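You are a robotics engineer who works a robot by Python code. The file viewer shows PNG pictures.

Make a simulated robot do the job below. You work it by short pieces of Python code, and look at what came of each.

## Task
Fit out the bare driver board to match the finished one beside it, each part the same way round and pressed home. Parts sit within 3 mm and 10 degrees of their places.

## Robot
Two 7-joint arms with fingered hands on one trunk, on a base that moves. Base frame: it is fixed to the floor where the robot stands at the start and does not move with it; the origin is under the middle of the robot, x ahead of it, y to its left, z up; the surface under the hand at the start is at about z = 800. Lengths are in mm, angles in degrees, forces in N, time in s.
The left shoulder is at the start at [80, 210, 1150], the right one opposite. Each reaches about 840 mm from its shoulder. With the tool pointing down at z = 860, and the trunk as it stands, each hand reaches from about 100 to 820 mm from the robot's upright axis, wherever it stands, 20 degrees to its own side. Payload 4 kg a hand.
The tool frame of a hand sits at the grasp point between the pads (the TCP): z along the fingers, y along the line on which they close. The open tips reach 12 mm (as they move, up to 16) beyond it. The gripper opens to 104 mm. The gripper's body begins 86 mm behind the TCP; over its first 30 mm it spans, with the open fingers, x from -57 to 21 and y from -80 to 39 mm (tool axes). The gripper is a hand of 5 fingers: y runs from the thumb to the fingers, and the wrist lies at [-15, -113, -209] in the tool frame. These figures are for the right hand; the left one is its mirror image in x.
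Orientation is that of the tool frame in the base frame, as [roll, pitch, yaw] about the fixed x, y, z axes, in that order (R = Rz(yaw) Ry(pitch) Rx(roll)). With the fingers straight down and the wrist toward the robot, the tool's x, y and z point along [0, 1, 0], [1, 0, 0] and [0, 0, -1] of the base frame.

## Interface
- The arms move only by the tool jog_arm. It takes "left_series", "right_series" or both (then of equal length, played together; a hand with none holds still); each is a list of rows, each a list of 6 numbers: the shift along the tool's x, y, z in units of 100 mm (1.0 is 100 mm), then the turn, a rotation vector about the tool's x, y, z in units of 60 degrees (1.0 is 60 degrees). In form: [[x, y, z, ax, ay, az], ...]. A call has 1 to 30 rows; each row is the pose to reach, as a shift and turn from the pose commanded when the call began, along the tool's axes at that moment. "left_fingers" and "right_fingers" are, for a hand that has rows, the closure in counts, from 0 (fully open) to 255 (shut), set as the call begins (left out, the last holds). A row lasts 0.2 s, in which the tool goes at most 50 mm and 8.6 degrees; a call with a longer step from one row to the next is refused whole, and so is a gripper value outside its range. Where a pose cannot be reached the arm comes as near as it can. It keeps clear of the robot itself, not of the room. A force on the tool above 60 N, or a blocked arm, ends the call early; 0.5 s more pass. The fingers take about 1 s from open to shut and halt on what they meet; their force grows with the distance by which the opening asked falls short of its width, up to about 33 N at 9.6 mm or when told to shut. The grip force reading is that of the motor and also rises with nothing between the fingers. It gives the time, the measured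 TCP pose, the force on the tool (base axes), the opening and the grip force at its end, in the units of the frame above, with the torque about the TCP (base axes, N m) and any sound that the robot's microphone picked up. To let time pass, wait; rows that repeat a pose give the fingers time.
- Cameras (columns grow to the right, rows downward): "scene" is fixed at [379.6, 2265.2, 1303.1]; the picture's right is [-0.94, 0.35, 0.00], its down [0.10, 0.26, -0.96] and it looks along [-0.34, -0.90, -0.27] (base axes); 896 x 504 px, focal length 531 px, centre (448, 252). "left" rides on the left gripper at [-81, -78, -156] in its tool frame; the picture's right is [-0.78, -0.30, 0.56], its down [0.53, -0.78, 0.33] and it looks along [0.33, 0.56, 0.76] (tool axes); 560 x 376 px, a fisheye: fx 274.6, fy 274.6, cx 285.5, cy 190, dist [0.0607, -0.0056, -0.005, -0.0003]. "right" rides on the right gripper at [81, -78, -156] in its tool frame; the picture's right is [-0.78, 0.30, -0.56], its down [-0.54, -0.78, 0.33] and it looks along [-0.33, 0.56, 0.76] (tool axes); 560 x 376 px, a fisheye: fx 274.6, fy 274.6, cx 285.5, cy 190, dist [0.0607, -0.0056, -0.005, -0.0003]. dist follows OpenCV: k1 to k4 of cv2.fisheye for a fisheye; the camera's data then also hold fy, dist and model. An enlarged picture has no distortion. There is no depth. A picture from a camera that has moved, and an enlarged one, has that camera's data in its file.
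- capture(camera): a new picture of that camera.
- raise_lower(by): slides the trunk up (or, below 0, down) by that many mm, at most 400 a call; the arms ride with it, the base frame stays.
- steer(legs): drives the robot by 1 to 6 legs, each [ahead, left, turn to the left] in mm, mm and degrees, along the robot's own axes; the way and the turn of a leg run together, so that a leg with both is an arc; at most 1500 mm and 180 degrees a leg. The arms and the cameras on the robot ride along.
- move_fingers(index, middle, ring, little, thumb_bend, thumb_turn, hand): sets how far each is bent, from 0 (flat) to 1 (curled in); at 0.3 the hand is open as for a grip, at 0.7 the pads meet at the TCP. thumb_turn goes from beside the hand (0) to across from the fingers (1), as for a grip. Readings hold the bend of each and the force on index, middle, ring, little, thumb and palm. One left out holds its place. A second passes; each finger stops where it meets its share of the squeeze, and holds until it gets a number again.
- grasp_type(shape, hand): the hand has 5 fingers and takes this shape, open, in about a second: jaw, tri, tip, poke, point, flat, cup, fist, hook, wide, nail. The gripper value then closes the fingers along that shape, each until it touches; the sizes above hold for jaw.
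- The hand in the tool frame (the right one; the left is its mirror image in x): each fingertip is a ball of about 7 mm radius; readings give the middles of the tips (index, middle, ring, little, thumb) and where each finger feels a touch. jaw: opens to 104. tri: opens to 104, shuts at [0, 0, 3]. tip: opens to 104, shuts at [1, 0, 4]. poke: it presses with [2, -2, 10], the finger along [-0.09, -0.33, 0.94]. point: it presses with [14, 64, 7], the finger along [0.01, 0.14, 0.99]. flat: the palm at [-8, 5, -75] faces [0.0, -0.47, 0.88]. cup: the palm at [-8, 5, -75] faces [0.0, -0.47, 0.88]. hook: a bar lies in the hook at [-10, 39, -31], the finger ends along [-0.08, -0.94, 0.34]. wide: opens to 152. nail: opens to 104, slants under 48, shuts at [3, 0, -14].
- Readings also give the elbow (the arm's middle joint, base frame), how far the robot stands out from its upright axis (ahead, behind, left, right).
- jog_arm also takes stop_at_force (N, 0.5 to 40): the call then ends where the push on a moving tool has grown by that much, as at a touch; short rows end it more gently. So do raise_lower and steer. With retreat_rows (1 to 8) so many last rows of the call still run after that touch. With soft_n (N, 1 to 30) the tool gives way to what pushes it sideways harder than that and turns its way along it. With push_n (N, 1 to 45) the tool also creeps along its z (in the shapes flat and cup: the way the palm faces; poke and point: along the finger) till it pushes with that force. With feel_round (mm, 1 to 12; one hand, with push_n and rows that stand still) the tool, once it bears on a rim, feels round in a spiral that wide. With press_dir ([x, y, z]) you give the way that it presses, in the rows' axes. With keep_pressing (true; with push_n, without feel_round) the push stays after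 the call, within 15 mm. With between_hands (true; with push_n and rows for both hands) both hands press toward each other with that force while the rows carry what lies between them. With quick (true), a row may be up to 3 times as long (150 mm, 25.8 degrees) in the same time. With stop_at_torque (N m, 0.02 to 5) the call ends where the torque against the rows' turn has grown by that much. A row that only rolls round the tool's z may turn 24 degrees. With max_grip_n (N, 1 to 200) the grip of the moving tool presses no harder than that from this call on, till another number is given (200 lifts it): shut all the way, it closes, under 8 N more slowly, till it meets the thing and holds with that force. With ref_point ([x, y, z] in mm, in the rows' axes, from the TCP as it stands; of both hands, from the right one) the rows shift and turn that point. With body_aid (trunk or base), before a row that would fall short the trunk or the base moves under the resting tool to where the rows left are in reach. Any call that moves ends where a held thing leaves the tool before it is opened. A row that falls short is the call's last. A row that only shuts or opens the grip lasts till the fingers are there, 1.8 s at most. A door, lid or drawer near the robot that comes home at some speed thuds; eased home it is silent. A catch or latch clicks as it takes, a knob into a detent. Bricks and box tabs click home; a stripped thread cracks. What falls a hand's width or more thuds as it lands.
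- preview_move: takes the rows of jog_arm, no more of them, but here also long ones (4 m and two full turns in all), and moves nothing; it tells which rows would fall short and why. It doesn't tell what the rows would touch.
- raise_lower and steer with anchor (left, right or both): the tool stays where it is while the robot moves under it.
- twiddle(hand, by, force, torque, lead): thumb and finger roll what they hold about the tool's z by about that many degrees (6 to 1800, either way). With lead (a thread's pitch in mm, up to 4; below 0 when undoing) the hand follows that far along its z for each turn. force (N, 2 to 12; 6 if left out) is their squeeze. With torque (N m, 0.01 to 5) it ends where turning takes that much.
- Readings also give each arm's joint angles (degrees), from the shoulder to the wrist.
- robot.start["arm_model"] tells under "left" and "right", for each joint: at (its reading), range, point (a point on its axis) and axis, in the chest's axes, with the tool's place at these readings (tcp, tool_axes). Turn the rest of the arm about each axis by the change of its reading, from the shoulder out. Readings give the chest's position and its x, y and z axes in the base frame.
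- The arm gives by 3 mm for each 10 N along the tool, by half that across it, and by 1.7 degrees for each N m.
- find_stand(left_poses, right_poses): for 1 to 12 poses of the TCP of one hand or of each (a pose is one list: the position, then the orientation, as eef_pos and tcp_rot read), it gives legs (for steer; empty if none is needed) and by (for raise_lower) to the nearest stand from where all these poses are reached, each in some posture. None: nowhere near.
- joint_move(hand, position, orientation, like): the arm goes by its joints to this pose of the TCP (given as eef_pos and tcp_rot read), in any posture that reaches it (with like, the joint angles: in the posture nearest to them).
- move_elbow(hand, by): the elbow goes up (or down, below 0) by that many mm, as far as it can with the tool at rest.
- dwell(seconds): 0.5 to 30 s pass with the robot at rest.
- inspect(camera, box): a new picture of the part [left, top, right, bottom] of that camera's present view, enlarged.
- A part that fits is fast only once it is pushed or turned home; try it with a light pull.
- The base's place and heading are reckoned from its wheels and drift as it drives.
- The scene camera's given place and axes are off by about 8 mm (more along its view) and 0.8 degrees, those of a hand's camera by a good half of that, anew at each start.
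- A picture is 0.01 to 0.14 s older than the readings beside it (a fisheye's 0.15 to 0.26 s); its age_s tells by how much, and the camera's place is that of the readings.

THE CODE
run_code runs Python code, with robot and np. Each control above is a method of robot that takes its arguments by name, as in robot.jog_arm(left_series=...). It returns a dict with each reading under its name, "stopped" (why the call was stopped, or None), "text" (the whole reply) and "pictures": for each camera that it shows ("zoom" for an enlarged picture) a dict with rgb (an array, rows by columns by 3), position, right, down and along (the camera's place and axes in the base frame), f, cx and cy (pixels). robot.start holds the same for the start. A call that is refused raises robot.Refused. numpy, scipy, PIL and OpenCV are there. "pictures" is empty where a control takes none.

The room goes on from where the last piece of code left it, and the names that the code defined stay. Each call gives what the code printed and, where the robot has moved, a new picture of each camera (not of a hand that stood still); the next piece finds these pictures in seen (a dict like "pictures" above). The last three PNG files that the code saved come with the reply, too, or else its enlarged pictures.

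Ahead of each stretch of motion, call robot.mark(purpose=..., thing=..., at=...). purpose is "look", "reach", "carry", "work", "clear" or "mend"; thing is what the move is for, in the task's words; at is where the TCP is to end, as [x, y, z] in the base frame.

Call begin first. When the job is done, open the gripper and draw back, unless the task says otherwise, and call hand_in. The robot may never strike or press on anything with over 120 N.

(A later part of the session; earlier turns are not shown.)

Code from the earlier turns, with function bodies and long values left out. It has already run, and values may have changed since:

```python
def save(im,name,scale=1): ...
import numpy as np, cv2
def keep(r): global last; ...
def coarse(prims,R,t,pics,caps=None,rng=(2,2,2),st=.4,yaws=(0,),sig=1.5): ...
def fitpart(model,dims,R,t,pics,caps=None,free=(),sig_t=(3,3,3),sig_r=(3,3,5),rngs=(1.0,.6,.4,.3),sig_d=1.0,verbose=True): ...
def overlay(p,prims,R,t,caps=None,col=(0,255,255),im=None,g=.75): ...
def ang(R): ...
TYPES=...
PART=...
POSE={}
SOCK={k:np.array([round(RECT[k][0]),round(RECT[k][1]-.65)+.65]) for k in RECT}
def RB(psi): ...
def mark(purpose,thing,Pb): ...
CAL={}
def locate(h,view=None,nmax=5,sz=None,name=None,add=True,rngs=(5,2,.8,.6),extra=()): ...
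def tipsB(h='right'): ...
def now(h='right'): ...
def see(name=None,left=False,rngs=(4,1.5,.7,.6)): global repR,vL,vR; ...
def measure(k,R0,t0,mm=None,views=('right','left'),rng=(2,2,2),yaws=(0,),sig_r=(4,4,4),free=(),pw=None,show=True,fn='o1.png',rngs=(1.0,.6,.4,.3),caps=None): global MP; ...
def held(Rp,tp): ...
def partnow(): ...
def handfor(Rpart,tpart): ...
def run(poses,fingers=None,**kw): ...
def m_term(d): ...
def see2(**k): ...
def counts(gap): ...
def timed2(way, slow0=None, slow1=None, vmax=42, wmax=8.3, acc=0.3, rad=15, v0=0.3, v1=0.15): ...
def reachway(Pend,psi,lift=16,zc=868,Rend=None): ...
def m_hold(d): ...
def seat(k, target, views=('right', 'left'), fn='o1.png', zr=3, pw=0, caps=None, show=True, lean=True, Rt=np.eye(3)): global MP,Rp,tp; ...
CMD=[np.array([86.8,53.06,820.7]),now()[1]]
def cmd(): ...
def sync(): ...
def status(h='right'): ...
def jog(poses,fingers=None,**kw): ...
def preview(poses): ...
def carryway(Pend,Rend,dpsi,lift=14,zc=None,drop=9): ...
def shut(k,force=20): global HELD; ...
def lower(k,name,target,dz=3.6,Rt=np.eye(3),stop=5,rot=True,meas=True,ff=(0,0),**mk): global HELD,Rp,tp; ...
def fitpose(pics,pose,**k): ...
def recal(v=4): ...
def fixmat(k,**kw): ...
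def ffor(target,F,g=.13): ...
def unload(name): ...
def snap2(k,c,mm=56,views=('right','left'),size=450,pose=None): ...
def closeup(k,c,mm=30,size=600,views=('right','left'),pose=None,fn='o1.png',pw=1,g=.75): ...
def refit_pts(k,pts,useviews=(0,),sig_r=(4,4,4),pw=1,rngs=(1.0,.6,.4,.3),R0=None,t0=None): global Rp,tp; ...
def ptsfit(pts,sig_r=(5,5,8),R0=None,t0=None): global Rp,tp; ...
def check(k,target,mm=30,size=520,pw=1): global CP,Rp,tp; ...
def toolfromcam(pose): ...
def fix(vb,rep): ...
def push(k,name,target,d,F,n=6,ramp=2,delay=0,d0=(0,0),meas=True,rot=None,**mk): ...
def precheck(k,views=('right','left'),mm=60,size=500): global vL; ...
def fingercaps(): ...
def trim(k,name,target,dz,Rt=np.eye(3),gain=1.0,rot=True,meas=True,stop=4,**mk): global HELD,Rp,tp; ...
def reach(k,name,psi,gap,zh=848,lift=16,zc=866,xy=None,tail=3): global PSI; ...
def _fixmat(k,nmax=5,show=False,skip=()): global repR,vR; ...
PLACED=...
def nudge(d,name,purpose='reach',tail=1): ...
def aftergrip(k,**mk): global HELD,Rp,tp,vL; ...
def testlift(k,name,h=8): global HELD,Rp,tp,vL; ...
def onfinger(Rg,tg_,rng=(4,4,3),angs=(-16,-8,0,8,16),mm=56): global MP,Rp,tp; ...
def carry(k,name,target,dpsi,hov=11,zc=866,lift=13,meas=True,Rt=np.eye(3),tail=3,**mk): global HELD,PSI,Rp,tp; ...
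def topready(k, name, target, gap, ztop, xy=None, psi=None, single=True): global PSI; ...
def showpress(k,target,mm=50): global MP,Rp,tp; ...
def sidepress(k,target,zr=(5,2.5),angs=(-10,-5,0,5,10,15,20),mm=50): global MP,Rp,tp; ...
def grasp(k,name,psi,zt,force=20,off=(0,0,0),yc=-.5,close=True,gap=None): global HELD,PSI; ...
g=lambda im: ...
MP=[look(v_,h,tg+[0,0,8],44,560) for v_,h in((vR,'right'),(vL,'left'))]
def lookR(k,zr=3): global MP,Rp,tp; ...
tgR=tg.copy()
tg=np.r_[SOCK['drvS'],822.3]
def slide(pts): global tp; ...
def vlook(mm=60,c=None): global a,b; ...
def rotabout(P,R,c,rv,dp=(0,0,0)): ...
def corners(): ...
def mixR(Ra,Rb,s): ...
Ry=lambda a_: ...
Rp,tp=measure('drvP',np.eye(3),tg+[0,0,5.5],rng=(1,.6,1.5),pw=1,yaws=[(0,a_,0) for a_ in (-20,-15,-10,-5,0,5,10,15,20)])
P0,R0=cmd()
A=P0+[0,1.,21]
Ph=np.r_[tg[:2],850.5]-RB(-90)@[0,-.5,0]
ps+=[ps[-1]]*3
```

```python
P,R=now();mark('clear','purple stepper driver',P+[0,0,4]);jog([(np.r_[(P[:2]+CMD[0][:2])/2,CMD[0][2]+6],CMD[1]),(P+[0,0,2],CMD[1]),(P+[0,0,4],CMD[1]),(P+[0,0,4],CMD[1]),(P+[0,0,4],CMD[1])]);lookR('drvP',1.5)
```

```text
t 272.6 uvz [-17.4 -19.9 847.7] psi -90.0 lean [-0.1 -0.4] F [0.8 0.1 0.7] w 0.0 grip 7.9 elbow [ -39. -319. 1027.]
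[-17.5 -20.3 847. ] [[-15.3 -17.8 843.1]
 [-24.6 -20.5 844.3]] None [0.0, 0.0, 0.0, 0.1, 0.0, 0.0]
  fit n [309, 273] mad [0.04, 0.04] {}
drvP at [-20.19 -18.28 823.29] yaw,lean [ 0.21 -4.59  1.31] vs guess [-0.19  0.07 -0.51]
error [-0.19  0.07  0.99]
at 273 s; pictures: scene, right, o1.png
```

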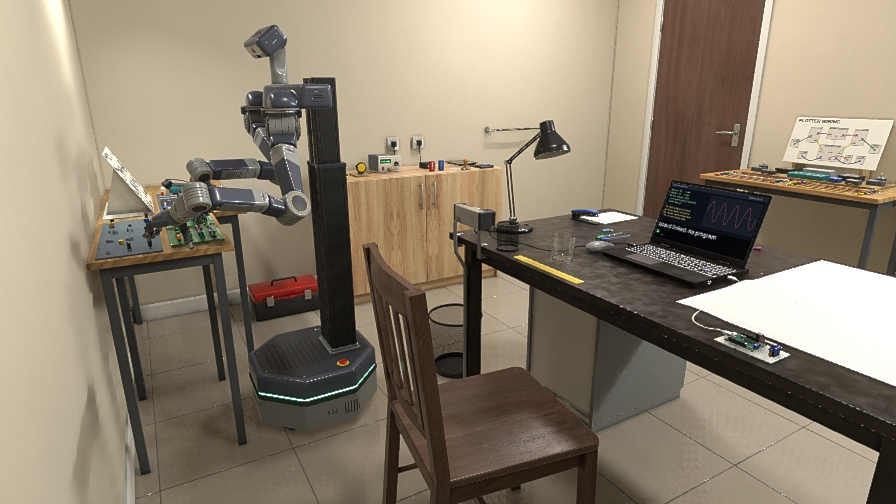

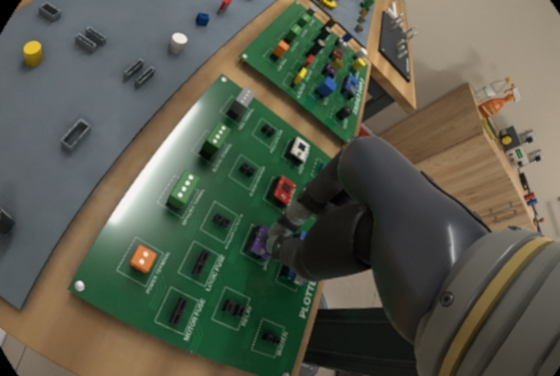

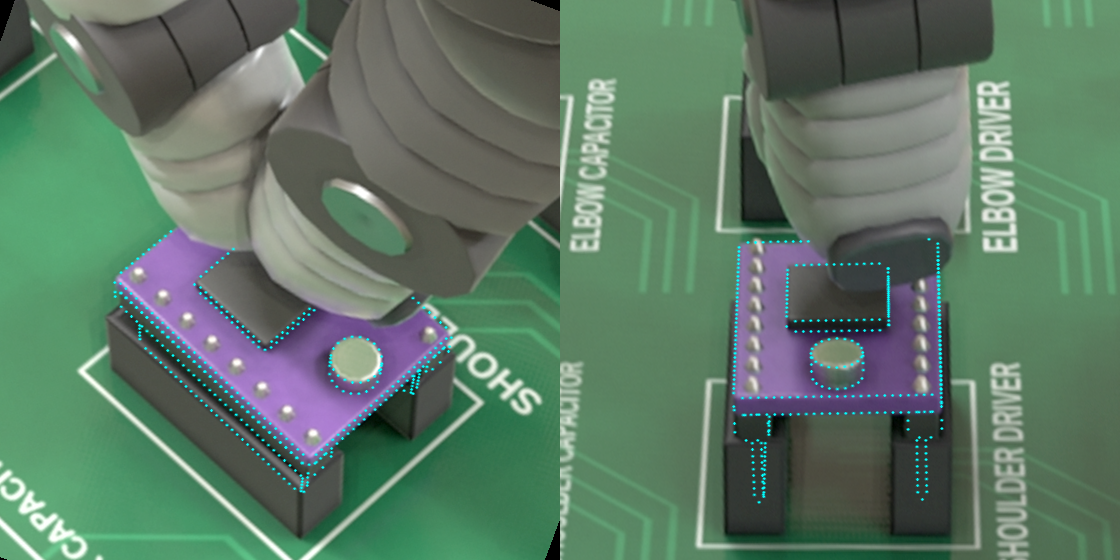

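```python
sync();push('drvP','purple stepper driver',tg,ffor(tg,20,.11),20,n=13,ramp=5,delay=2,d0=(3.6,.9),meas=False);lookR('drvP',.8)
```

```text
t 275.4 uvz [-14.4 -21.3 837. ] psi -89.8 lean [-0.3  0.3] F [-2.4  0.9 19.7] w 0.0 grip 4.5 elbow [ -34. -320. 1020.]
mean F [-2.3  2.  19.8]
[-14.1 -19.3 837.7] [[-10.4 -16.8 834. ]
 [-21.3 -19.3 835.3]] [None, None, None, None, [1.3, -7.5, 9.4]] [0.0, 0.1, 0.0, 0.0, 22.7, 0.0]
  fit n [264, 218] mad [0.02, 0.06] {}
drvP at [-19.7  -18.27 821.88] yaw,lean [-0.01 -2.38  0.78] vs guess [ 0.3   0.08 -1.22]
error [ 0.3   0.08 -0.42]
at 275 s; pictures: scene, right, o1.png
```

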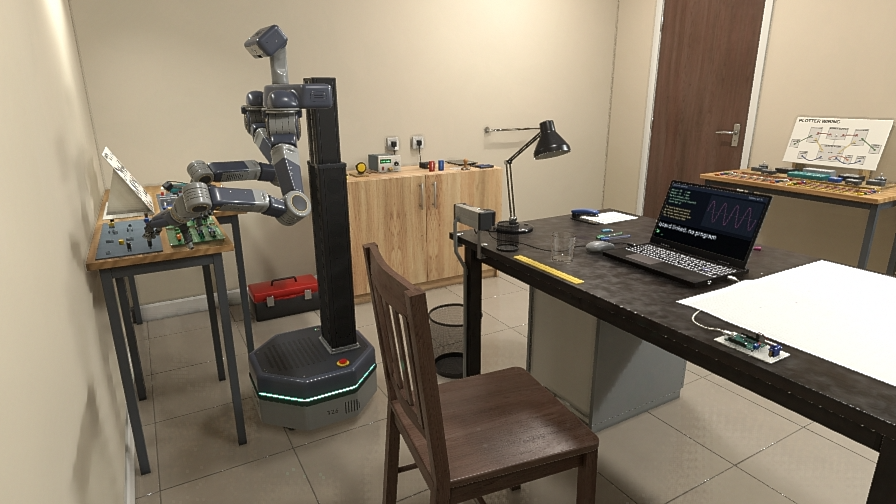

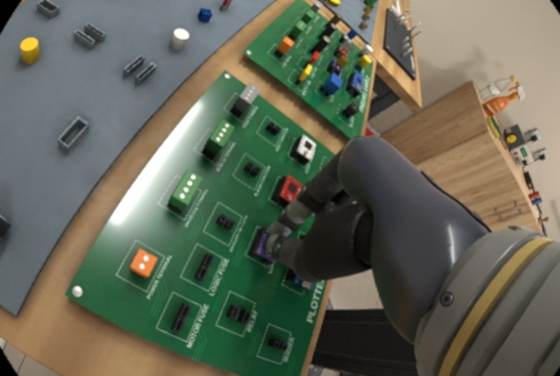

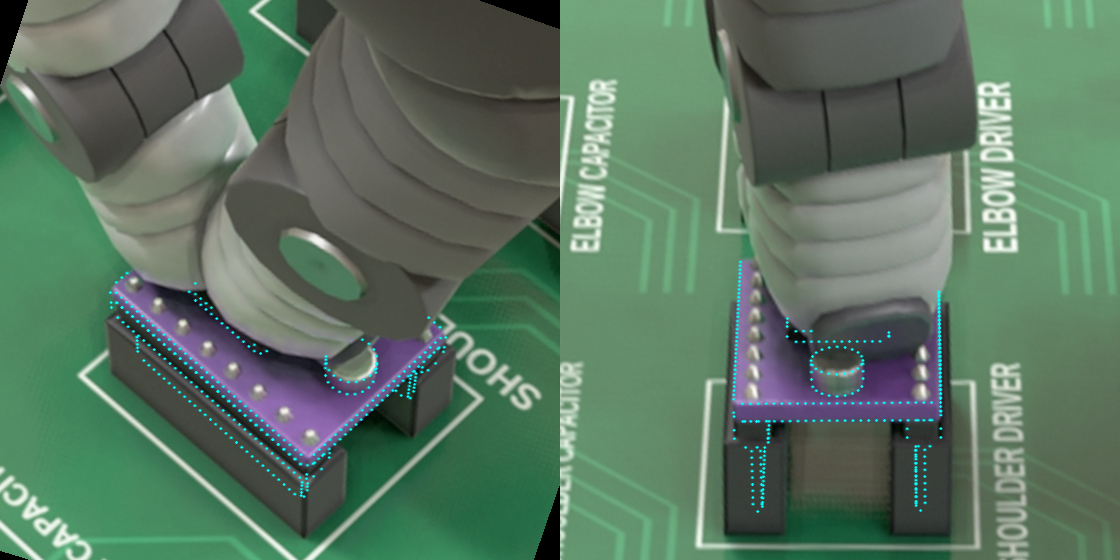

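```python
P,R=now();mark('clear','purple stepper driver',P+[0,0,12]);jog([(np.r_[(P[:2]+CMD[0][:2])/2,CMD[0][2]+6],CMD[1]),(P+[0,0,3],CMD[1]),(P+[0,0,9],CMD[1]),(P+[0,0,12],CMD[1]),(P+[0,0,12],CMD[1]),(P+[0,0,12],CMD[1])]);lookR('drvP',.8)
seat('drvR',tgR,fn='o2.png',zr=1.2)
```

```text
t 277.1 uvz [-15.1 -18.7 852.5] psi -89.9 lean [-0.1 -0.2] F [ 0.7 -0.9  0.1] w 0.0 grip 8.7 elbow [ -39. -318. 1025.]
[-14.4 -18.7 852. ] [[-12.7 -16.9 848.6]
 [-22.1 -20.1 848.8]] None [0.1, 0.0, 0.0, 0.0, 0.0, 0.1]
  fit n [346, 308] mad [0.05, 0.05] {}
drvP at [-19.6  -18.26 821.81] yaw,lean [-0.15 -1.33  0.18] vs guess [ 0.4   0.09 -1.29]
error [ 0.4   0.09 -0.49]
  fit n [361, 9] mad [0.03, 0.06] {}
SEAT drvR error [-0.01 -0.01 -0.3 ] yaw,lean [-0.4 -0.3 -1.6]
at 278 s; pictures: scene, right, o1.png, o2.png
```

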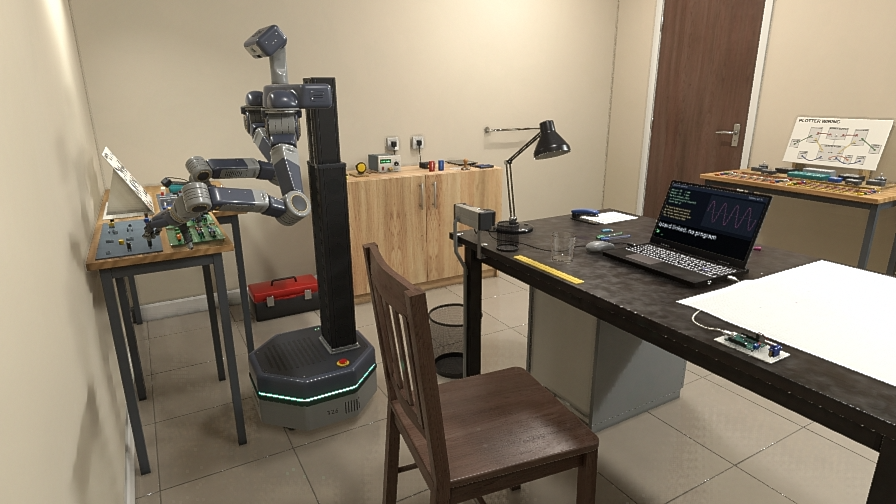

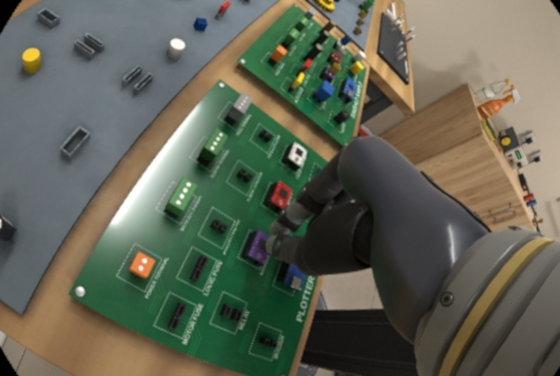

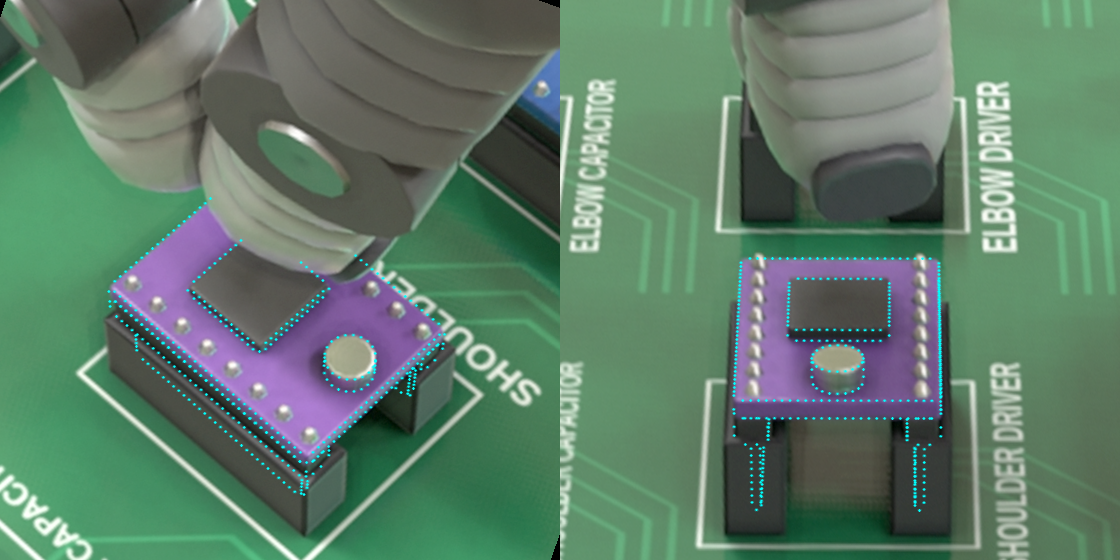

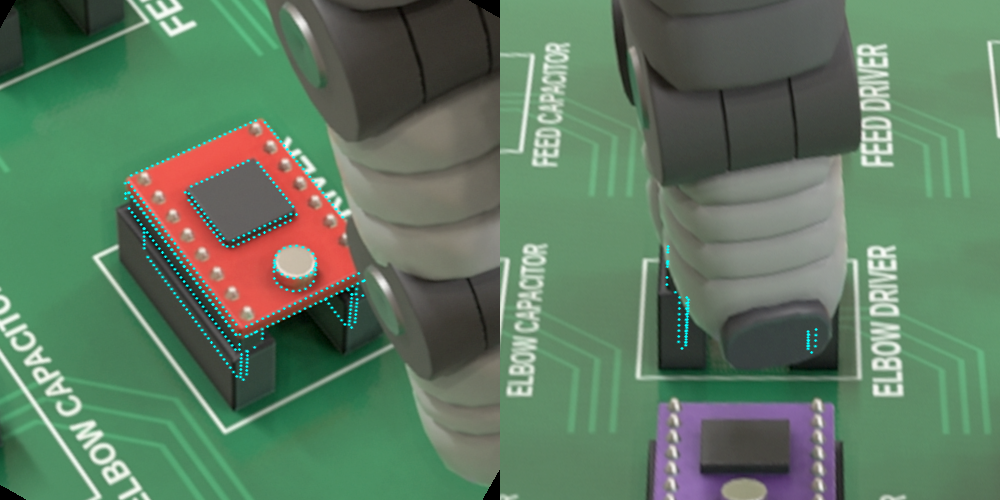

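```python
PLACED['drvP']=(np.eye(3),tg.copy());sync()
print(TYPES[PART['hsG'][0]][1],[(k,POSE[k][1].round(1),ang(POSE[k][0]).round(1)) for k in ('hsG','hsS','hsB')])
reach('hsG','gold heat sink',-46,19,zh=838,lift=6)
```

```text
{'h': 11.9, 'b': 1.5, 'lx': 10, 'ly': 11.9, 'ft': 1.1} [('hsG', array([339.2, 148.9, 807.6]), array([-46.,   0.,  -0.])), ('hsS', array([182.7, 250.4, 807.6]), array([34.7,  0. ,  0. ])), ('hsB', array([169.8, 147.9, 807.6]), array([44.,  0.,  0.]))]
t 281.2 uvz [340.7 149.2 838.1] psi -46.3 lean [ 0.1 -0.3] F [0.  0.1 0.4] w 17.5 grip 0.1 elbow [  63. -155.  979.]
mat fix [-1.65  1.34  0.38 -0.03 -0.   -0.04] [('hsG', 0.13), ('fuseR', 0.14), ('fuseY', 0.05), ('buz', 0.11), ('relay', 0.15)]
hand - asked [1.52 0.55 0.35]
at 281 s; pictures: scene, right, o1.png
```

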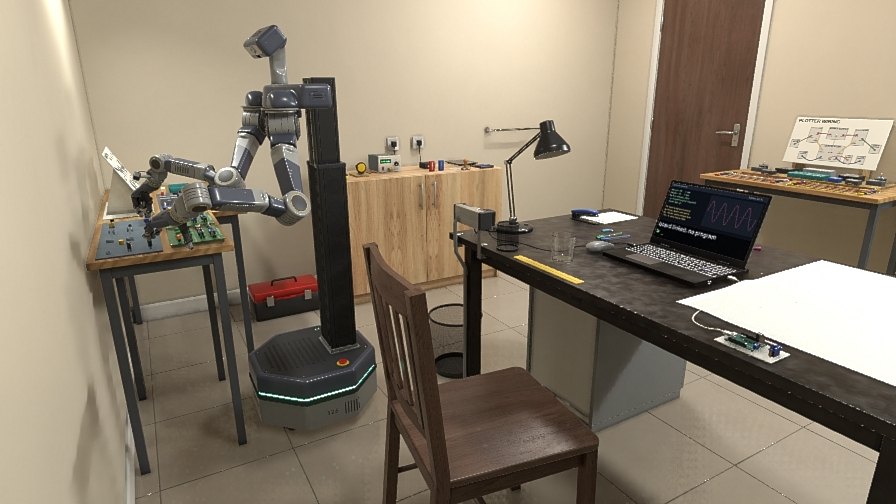

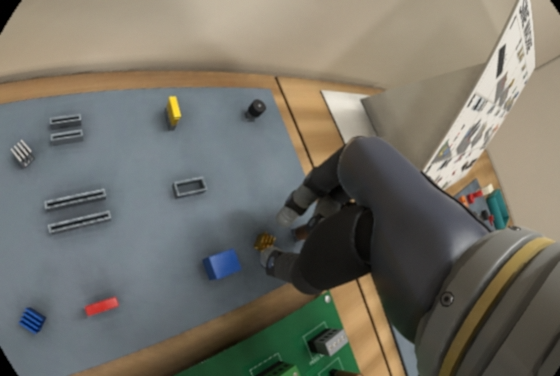

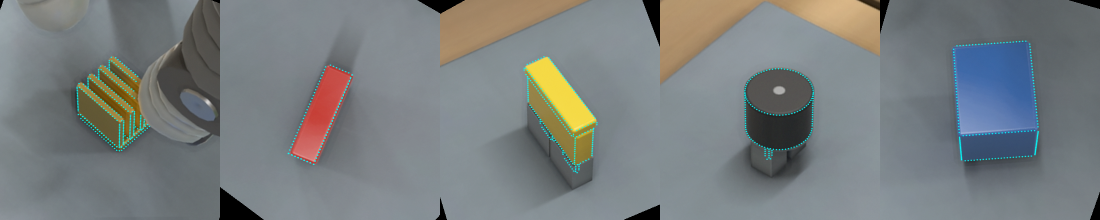

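```python
ok=grasp('hsG','gold heat sink',-46,820.8,force=14);print(ok)
if ok: aftergrip('hsG');print('tips in part',((tipsB()[[0,4]]-tp)@Rp).round(1))
else: precheck('hsG')
```

```text
t 282.2 uvz [340.1 149.7 821. ] psi -45.9 lean [0.1 0.5] F [0.6 0.4 0.1] w 17.8 grip 0.1 elbow [  66. -164.  970.]
t 283.5 uvz [340.2 149.5 820.9] psi -45.8 lean [-0.   0.3] F [ 0.  -0.4 -0.7] w 8.8 grip 13.2 elbow [  66. -164.  970.]
touch [[1.6, 5.6, 4.2], None, None, None, [0.1, -6.8, 1.9]] tips [0.8, 9.9, 4.0] [0.0, -12.0, 2.1]
True
mat fix [-1.59  0.05  0.95 -0.01  0.04 -0.02] [('fuseR', 0.04), ('fuseY', 0.06), ('relay', 0.07), ('buz', 0.07)]
  fit n [183, 42] mad [0.07, 0.09] {}
hsG at [335.15 148.11 811.13] yaw,lean [-47.73   9.85   5.13] vs guess [-4.07 -0.75  2.73]
in hand [ 0.68 -3.66  9.04]
tips in part [[-0.8 12.3  7.5]
 [ 0.6 -9.5  5.2]]
at 284 s; pictures: scene, right, o2.png
```

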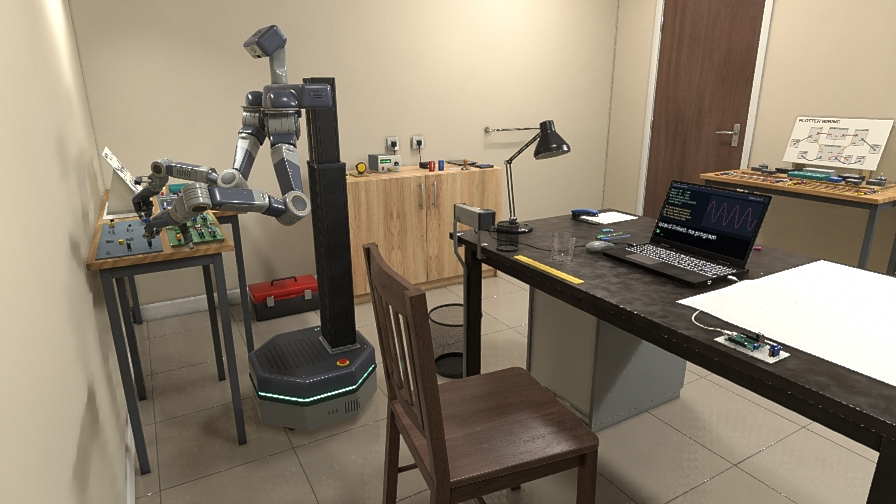

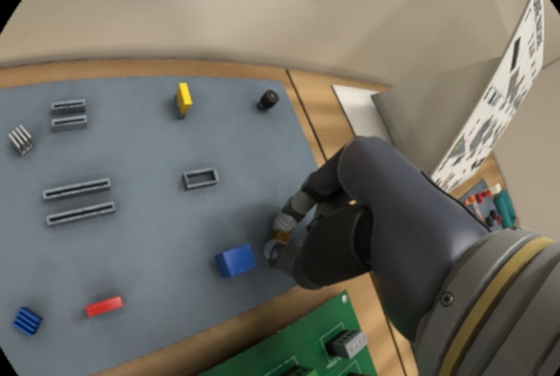

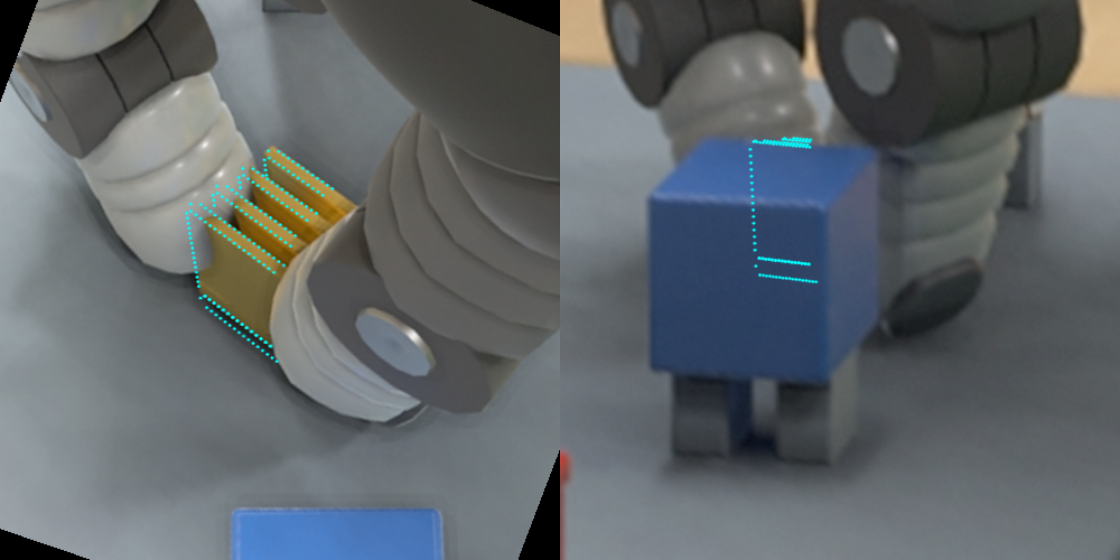

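```python
mod,d=TYPES['hs'];R_,t_=coarse(mod(d),POSE['hsG'][0],POSE['hsG'][1]+[0,0,1],MP[:1],fingercaps(),rng=(2,2,.3),yaws=(0,))
Rp,tp,_=fitpart(mod,d,R_,t_,MP[:1],fingercaps(),sig_t=(2,2,.02),sig_r=(1,1,3));HELD=held(Rp,tp);print(tp.round(2),ang(Rp).round(1),HELD[1].round(2),((tipsB()[[0,4]]-tp)@Rp).round(1))
save(overlay(MP[0],mod(d),Rp,tp,fingercaps()),'o2.png')
ZH=827.4;tg=np.r_[np.array(SOCK['drvS'])+[2,0],ZH]
if abs(ang(Rp)[0]+46)<6 and np.abs(ang(Rp)[1:]).max()<6: carry('hsG','gold heat sink',tg,46,hov=5,zc=868,lift=22,yaws=[(0,0,0),(4,0,0),(-4,0,0)])
```

```text
fit n [147] mad [0.06] {}
[338.3  148.32 808.3 ] [-41.5  -0.1  -0.2] [-1.39 -1.27 11.88] [[ -1.3  11.3   7.9]
 [ -2.2 -10.6   9.8]]
t 287.6 uvz [-20.  -17.6 846.2] psi -4.6 lean [-0.1  0.1] F [ 0.   0.  -0.6] w 8.8 grip 14.0 elbow [ 143. -338.  898.]
  fit n [146, 196] mad [0.05, 0.13] {}
hsG at [-18.14 -19.51 835.26] yaw,lean [-1.42  0.33  2.52] vs guess [-0.38  0.16 -0.23]
error to socket [-0.14 -1.16  7.86] hand-asked [ 0.25 -1.31  3.09] in hand [-0.99 -1.14 12.11]
at 288 s; pictures: scene, right, o2.png, o1.png
```

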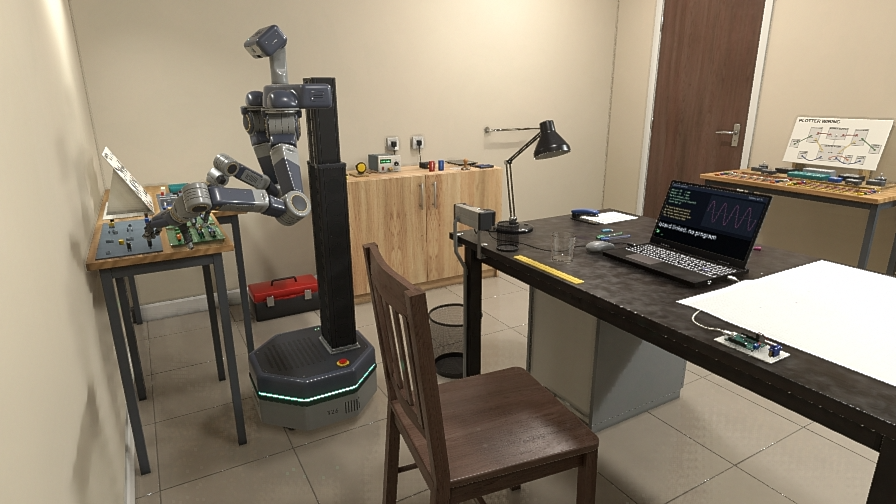

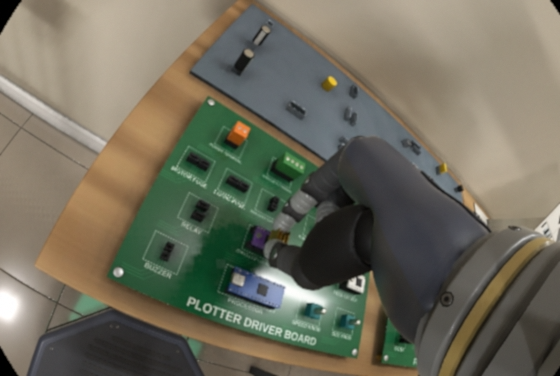

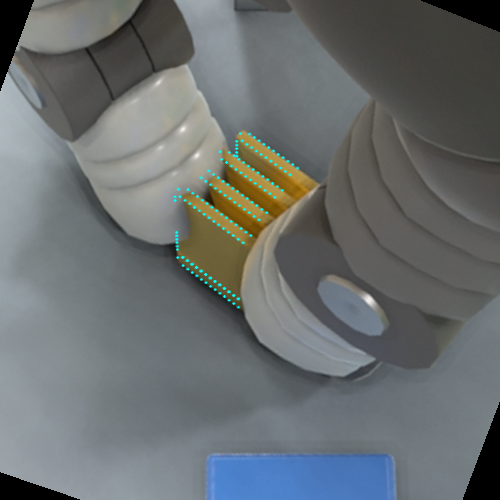

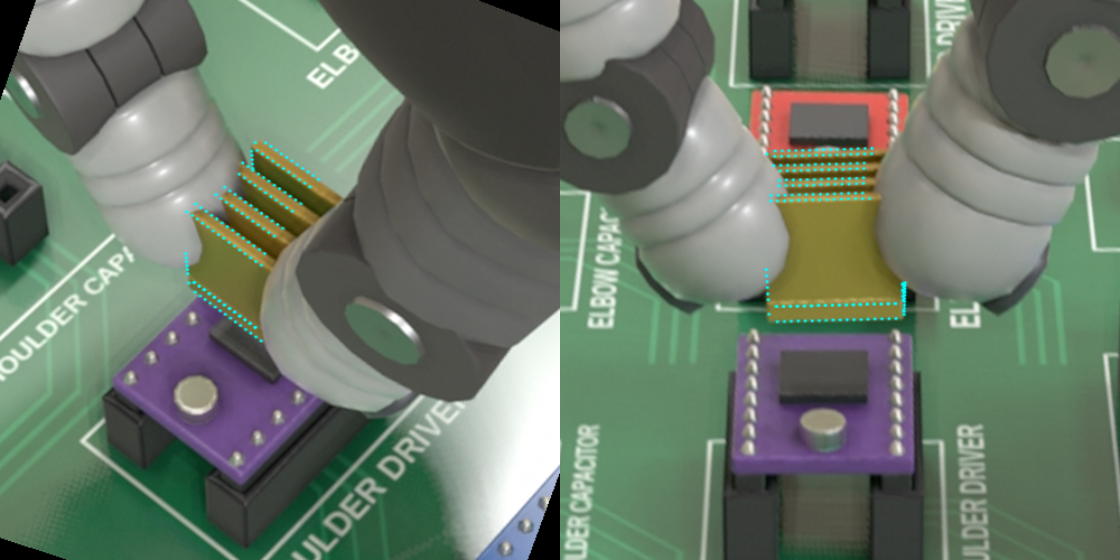

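```python
trim('hsG','gold heat sink',tg,1.8,stop=3)
```

```text
t 289.3 uvz [-18.6 -18.3 840.3] psi -3.0 lean [-0.   2.3] F [ 0.2 -0.   0.1] w 8.0 grip 13.7 elbow [ 168. -332.  895.]
  fit n [141, 189] mad [0.06, 0.12] {}
hsG at [-18.44 -18.94 828.39] yaw,lean [-2.98  0.69 -0.47] vs guess [-0.85 -0.26 -0.08]
error to socket [-0.44 -0.59  0.99] hand-asked [ 0.42 -0.26 -0.74] asked move [ 0.05  0.61 -6.02] in hand [-0.16 -1.45 12.18]
at 289 s; pictures: scene, right, o1.png
```

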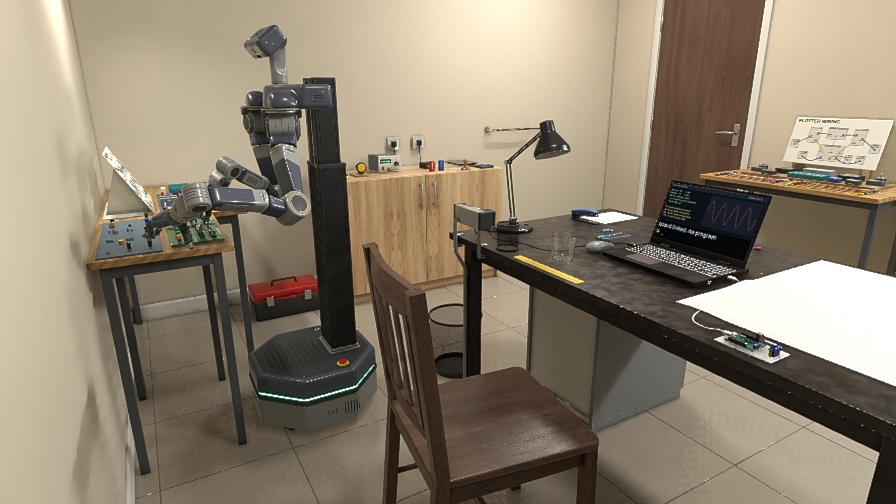

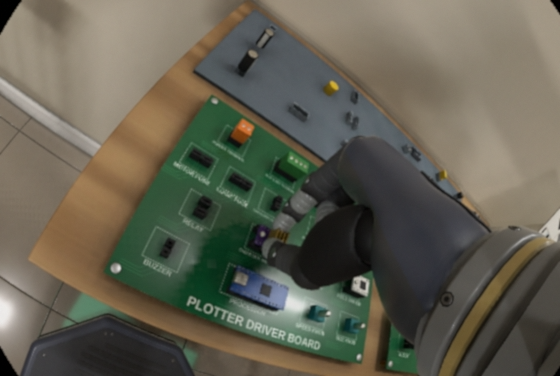

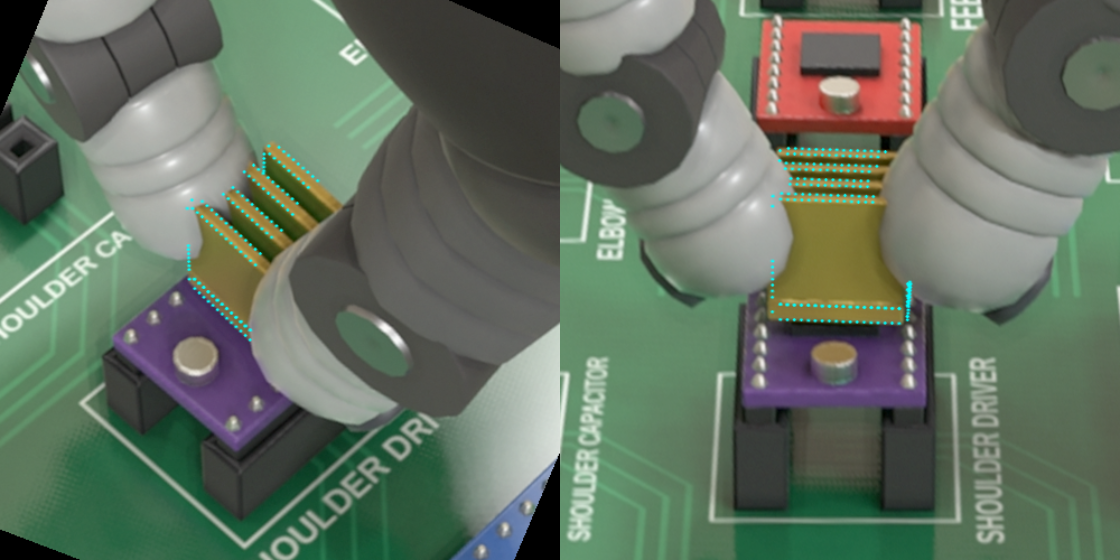

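```python
sync();push('hsG','gold heat sink',tg,ffor(tg,8,.11),8,n=9,ramp=3,delay=0,d0=(.4,.5),rot=(0,0,2.6),meas=False)
see2(left=True);Rp,tp=measure('hsG',np.eye(3),tg,rng=(1.5,1.5,1),yaws=(0,-3,3));print('error',(tp-tg).round(2),((tipsB()[[0,4]]-tp)@Rp).round(1),last.get('right_touch'))
```

```text
t 291.2 uvz [-19.5 -17.9 839.1] psi -0.3 lean [-0.4  2.5] F [-0.5  0.2  9.1] w 8.0 grip 14.0 elbow [ 179. -333.  894.]
   !! ['heard: snap']
mean F [-0.6 -0.2  7.8]
  fit n [154, 190] mad [0.05, 0.11] {}
hsG at [-17.72 -18.23 827.28] yaw,lean [-0.53 -1.27 -0.57] vs guess [ 0.28  0.12 -0.12]
error [ 0.28  0.12 -0.12] [[ -1.3  10.7   7.7]
 [ -1.1 -10.5   7.9]] [[0.5, 6.0, 3.4], None, None, None, [0.8, -5.9, 3.0]]
at 291 s; pictures: scene, o1.png
```

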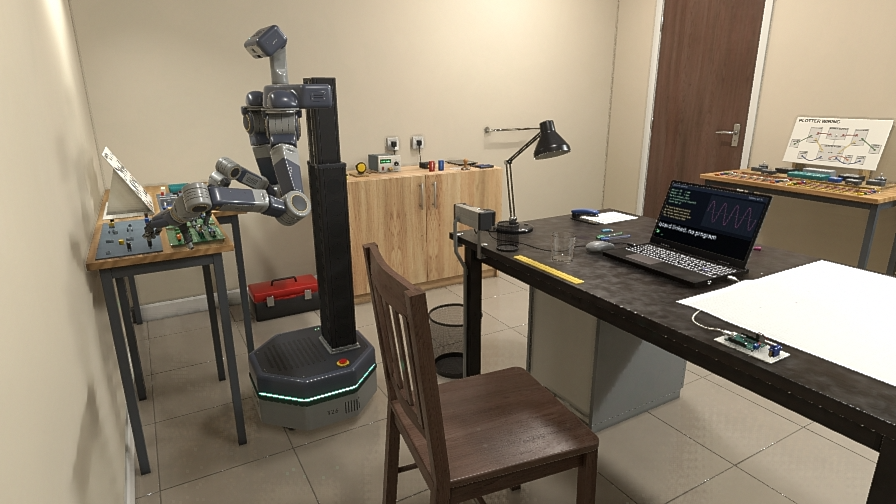

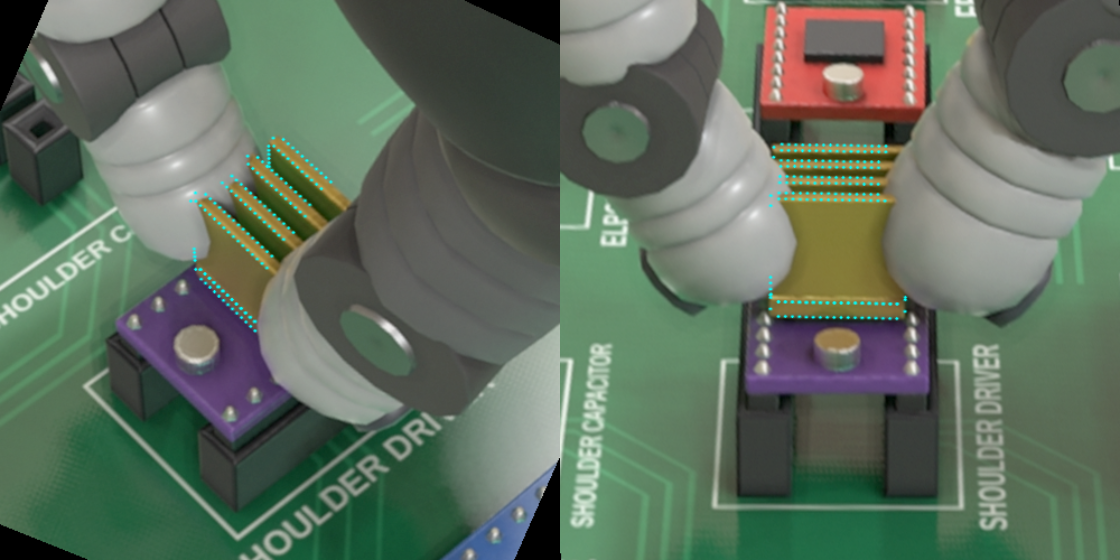

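```python
def letgo(k,name,target,gap,n=3):
    PLACED[k]=(np.eye(3),np.asarray(target,float).copy())
    P,R=now();F=CAL['T'][1]@np.array(last['right_force']);mark('clear',name,P+[0,0,14]);Q=P+[.15*F[0],.15*F[1],.5];jog([(Q,CMD[1])]*n,counts(gap))
letgo('hsG','gold heat sink',tg,19,2)
reach('hsS','silver heat sink',34.7,19,zh=838,lift=18,zc=868)
vL,_=locate('left',add=False,nmax=3);Rp,tp=measure('hsG',np.eye(3),tg,views=('left',),rng=(.1,1,1),caps=[],fn='o2.png')
```

```text
t 292.1 uvz [-18.3 -17.1 838.8] psi -0.1 lean [-0.4  2.3] F [ 0.3 -0.6 -0.3] w 14.3 grip 0.2 elbow [ 178. -331.  896.]
t 295.4 uvz [184.1 252.5 840.5] psi 34.9 lean [-0.2  0.6] F [ 0.4 -0.2  0.2] w 18.6 grip 0.1 elbow [ 135. -102.  985.]
mat fix [-1.07  0.45  0.73  0.03 -0.03  0.01] [('hsS', 0.1), ('knobW', 0.1), ('knobY', 0.07), ('fuseY', 0.16), ('hsB', 0.02)]
hand - asked [-0.94  1.87  2.62]
  fit n [390] mad [0.04] {}
hsG at [-19.42 -18.32 828.12] yaw,lean [-1.11 -0.9  -0.24] vs guess [-1.42  0.03  0.72]
at 295 s; pictures: scene, right, o1.png, o2.png
```

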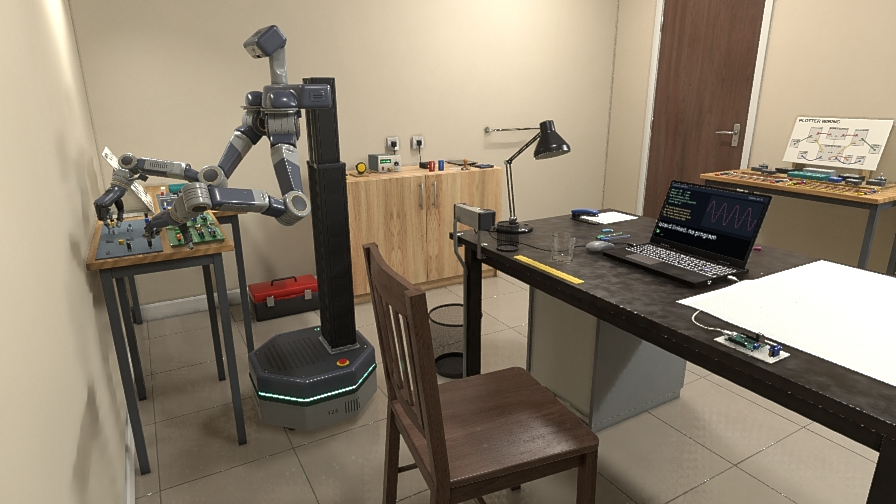

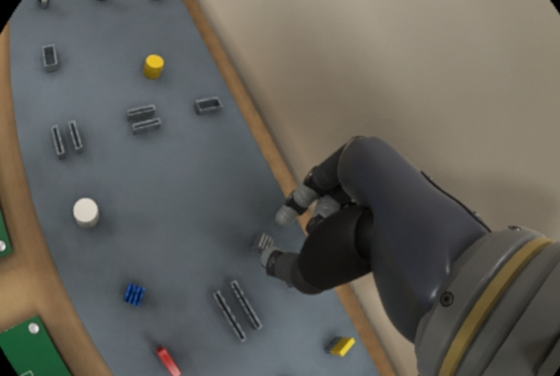

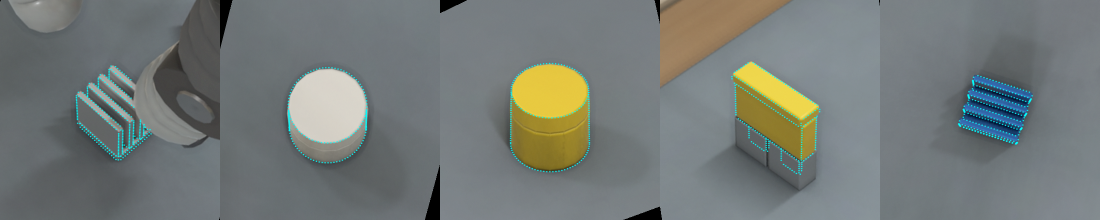

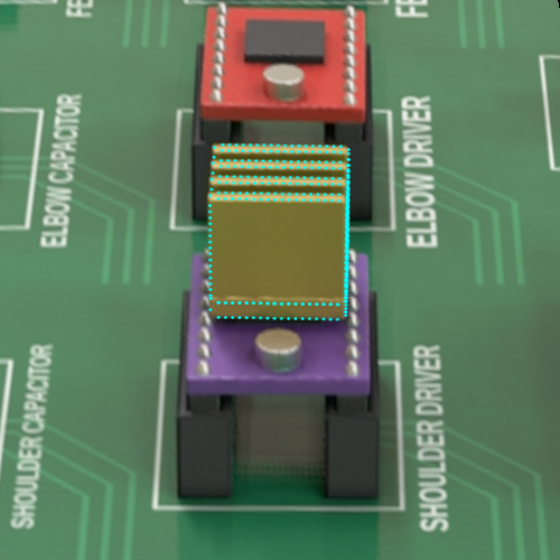

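```python
def hsgrip(k,name,psi):
    global Rp,tp,HELD
    ok=grasp(k,name,psi,820.8,force=14);print(ok)
    if not ok: precheck(k);return False
    aftergrip(k,rng=(2,2,1.2),yaws=(0,4,-4));print('tips in part',((tipsB()[[0,4]]-tp)@Rp).round(1));return True
hsgrip('hsS','silver heat sink',34.7)
```

```text
t 296.5 uvz [181.2 249.6 821.3] psi 34.8 lean [-0.2 -0.1] F [1.1 0.8 1.4] w 18.6 grip 0.1 elbow [ 137. -105.  982.]
CONTACT while lowering [1.8, 0.1, 0.0, 0.1, 0.1, 0.0]
False
mat fix [ 0.95  0.21 -0.14  0.01 -0.07  0.08] [('hsS', 0.08), ('knobW', 0.04), ('knobY', 0.03), ('hsB', 0.05), ('fuseY', 0.14)]
hand-asked [-0.   -0.04  0.37] tips z [816.5 818.1]
at 297 s; pictures: scene, right, o1.png
```

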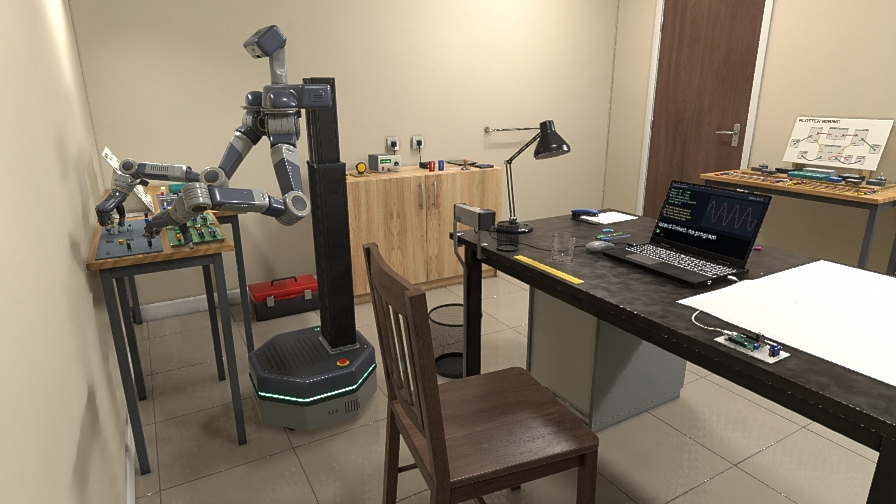

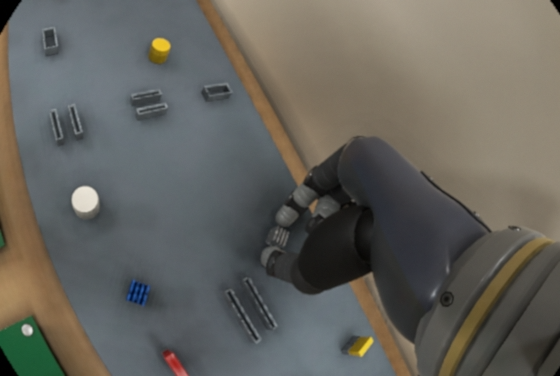

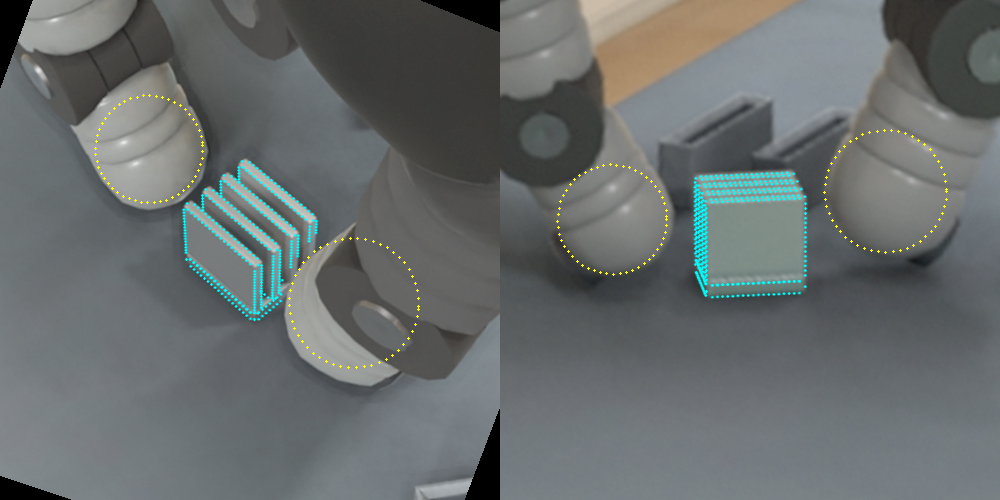

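```python
print(shut('hsS',14));aftergrip('hsS',rng=(2,2,1.2),yaws=(0,4,-4));print('tips in part',((tipsB()[[0,4]]-tp)@Rp).round(1))
tg=np.r_[np.array(SOCK['drvE'])+[2,0],ZH]
if abs(ang(Rp)[0]-34.7)<8 and np.abs(ang(Rp)[1:]).max()<7: carry('hsS','silver heat sink',tg,-34.7,hov=4,zc=868,lift=16,yaws=[(0,0,0),(4,0,0),(-4,0,0)])
```

```text
t 297.2 uvz [181.7 251.8 821.5] psi 34.7 lean [-0.2  0.2] F [-0.4  0.2  3.5] w 3.9 grip 9.9 elbow [ 137. -105.  982.]
touch [[1.2, 12.0, 11.4], None, None, None, [-0.5, -6.1, 2.9]] tips [0.8, 12.1, 4.8] [0.4, -12.8, 3.0]
True
mat fix [-0.32 -0.63 -0.23  0.01 -0.06  0.04] [('hsB', 0.07), ('fuseY', 0.05), ('knobY', 0.04), ('knobW', 0.03)]
  fit n [196, 257] mad [0.03, 0.08] {}
hsS at [182.12 251.63 807.76] yaw,lean [35.58 -0.63 -0.07] vs guess [-0.59  1.23 -0.64]
in hand [-1.59 -0.47 13.41]
tips in part [[ -2.1  12.5   8.8]
 [ -2.1 -12.4  10.3]]
t 300.8 uvz [ 33.4 -19.2 843.1] psi -0.8 lean [-0.5  0.5] F [ 0.3 -1.  -0.6] w 6.3 grip 13.5 elbow [ 223. -321.  890.]
  fit n [79, 185] mad [0.09, 0.07] {}
hsS at [ 33.73 -20.57 829.15] yaw,lean [2.45 1.45 2.26] vs guess [-2.25 -0.59 -0.54]
error to socket [-0.27 -2.22  1.75] hand-asked [ 1.95 -1.59 -1.72] in hand [ 0.65 -1.08 13.97]
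at 301 s; pictures: scene, right, o2.png, o1.png
```

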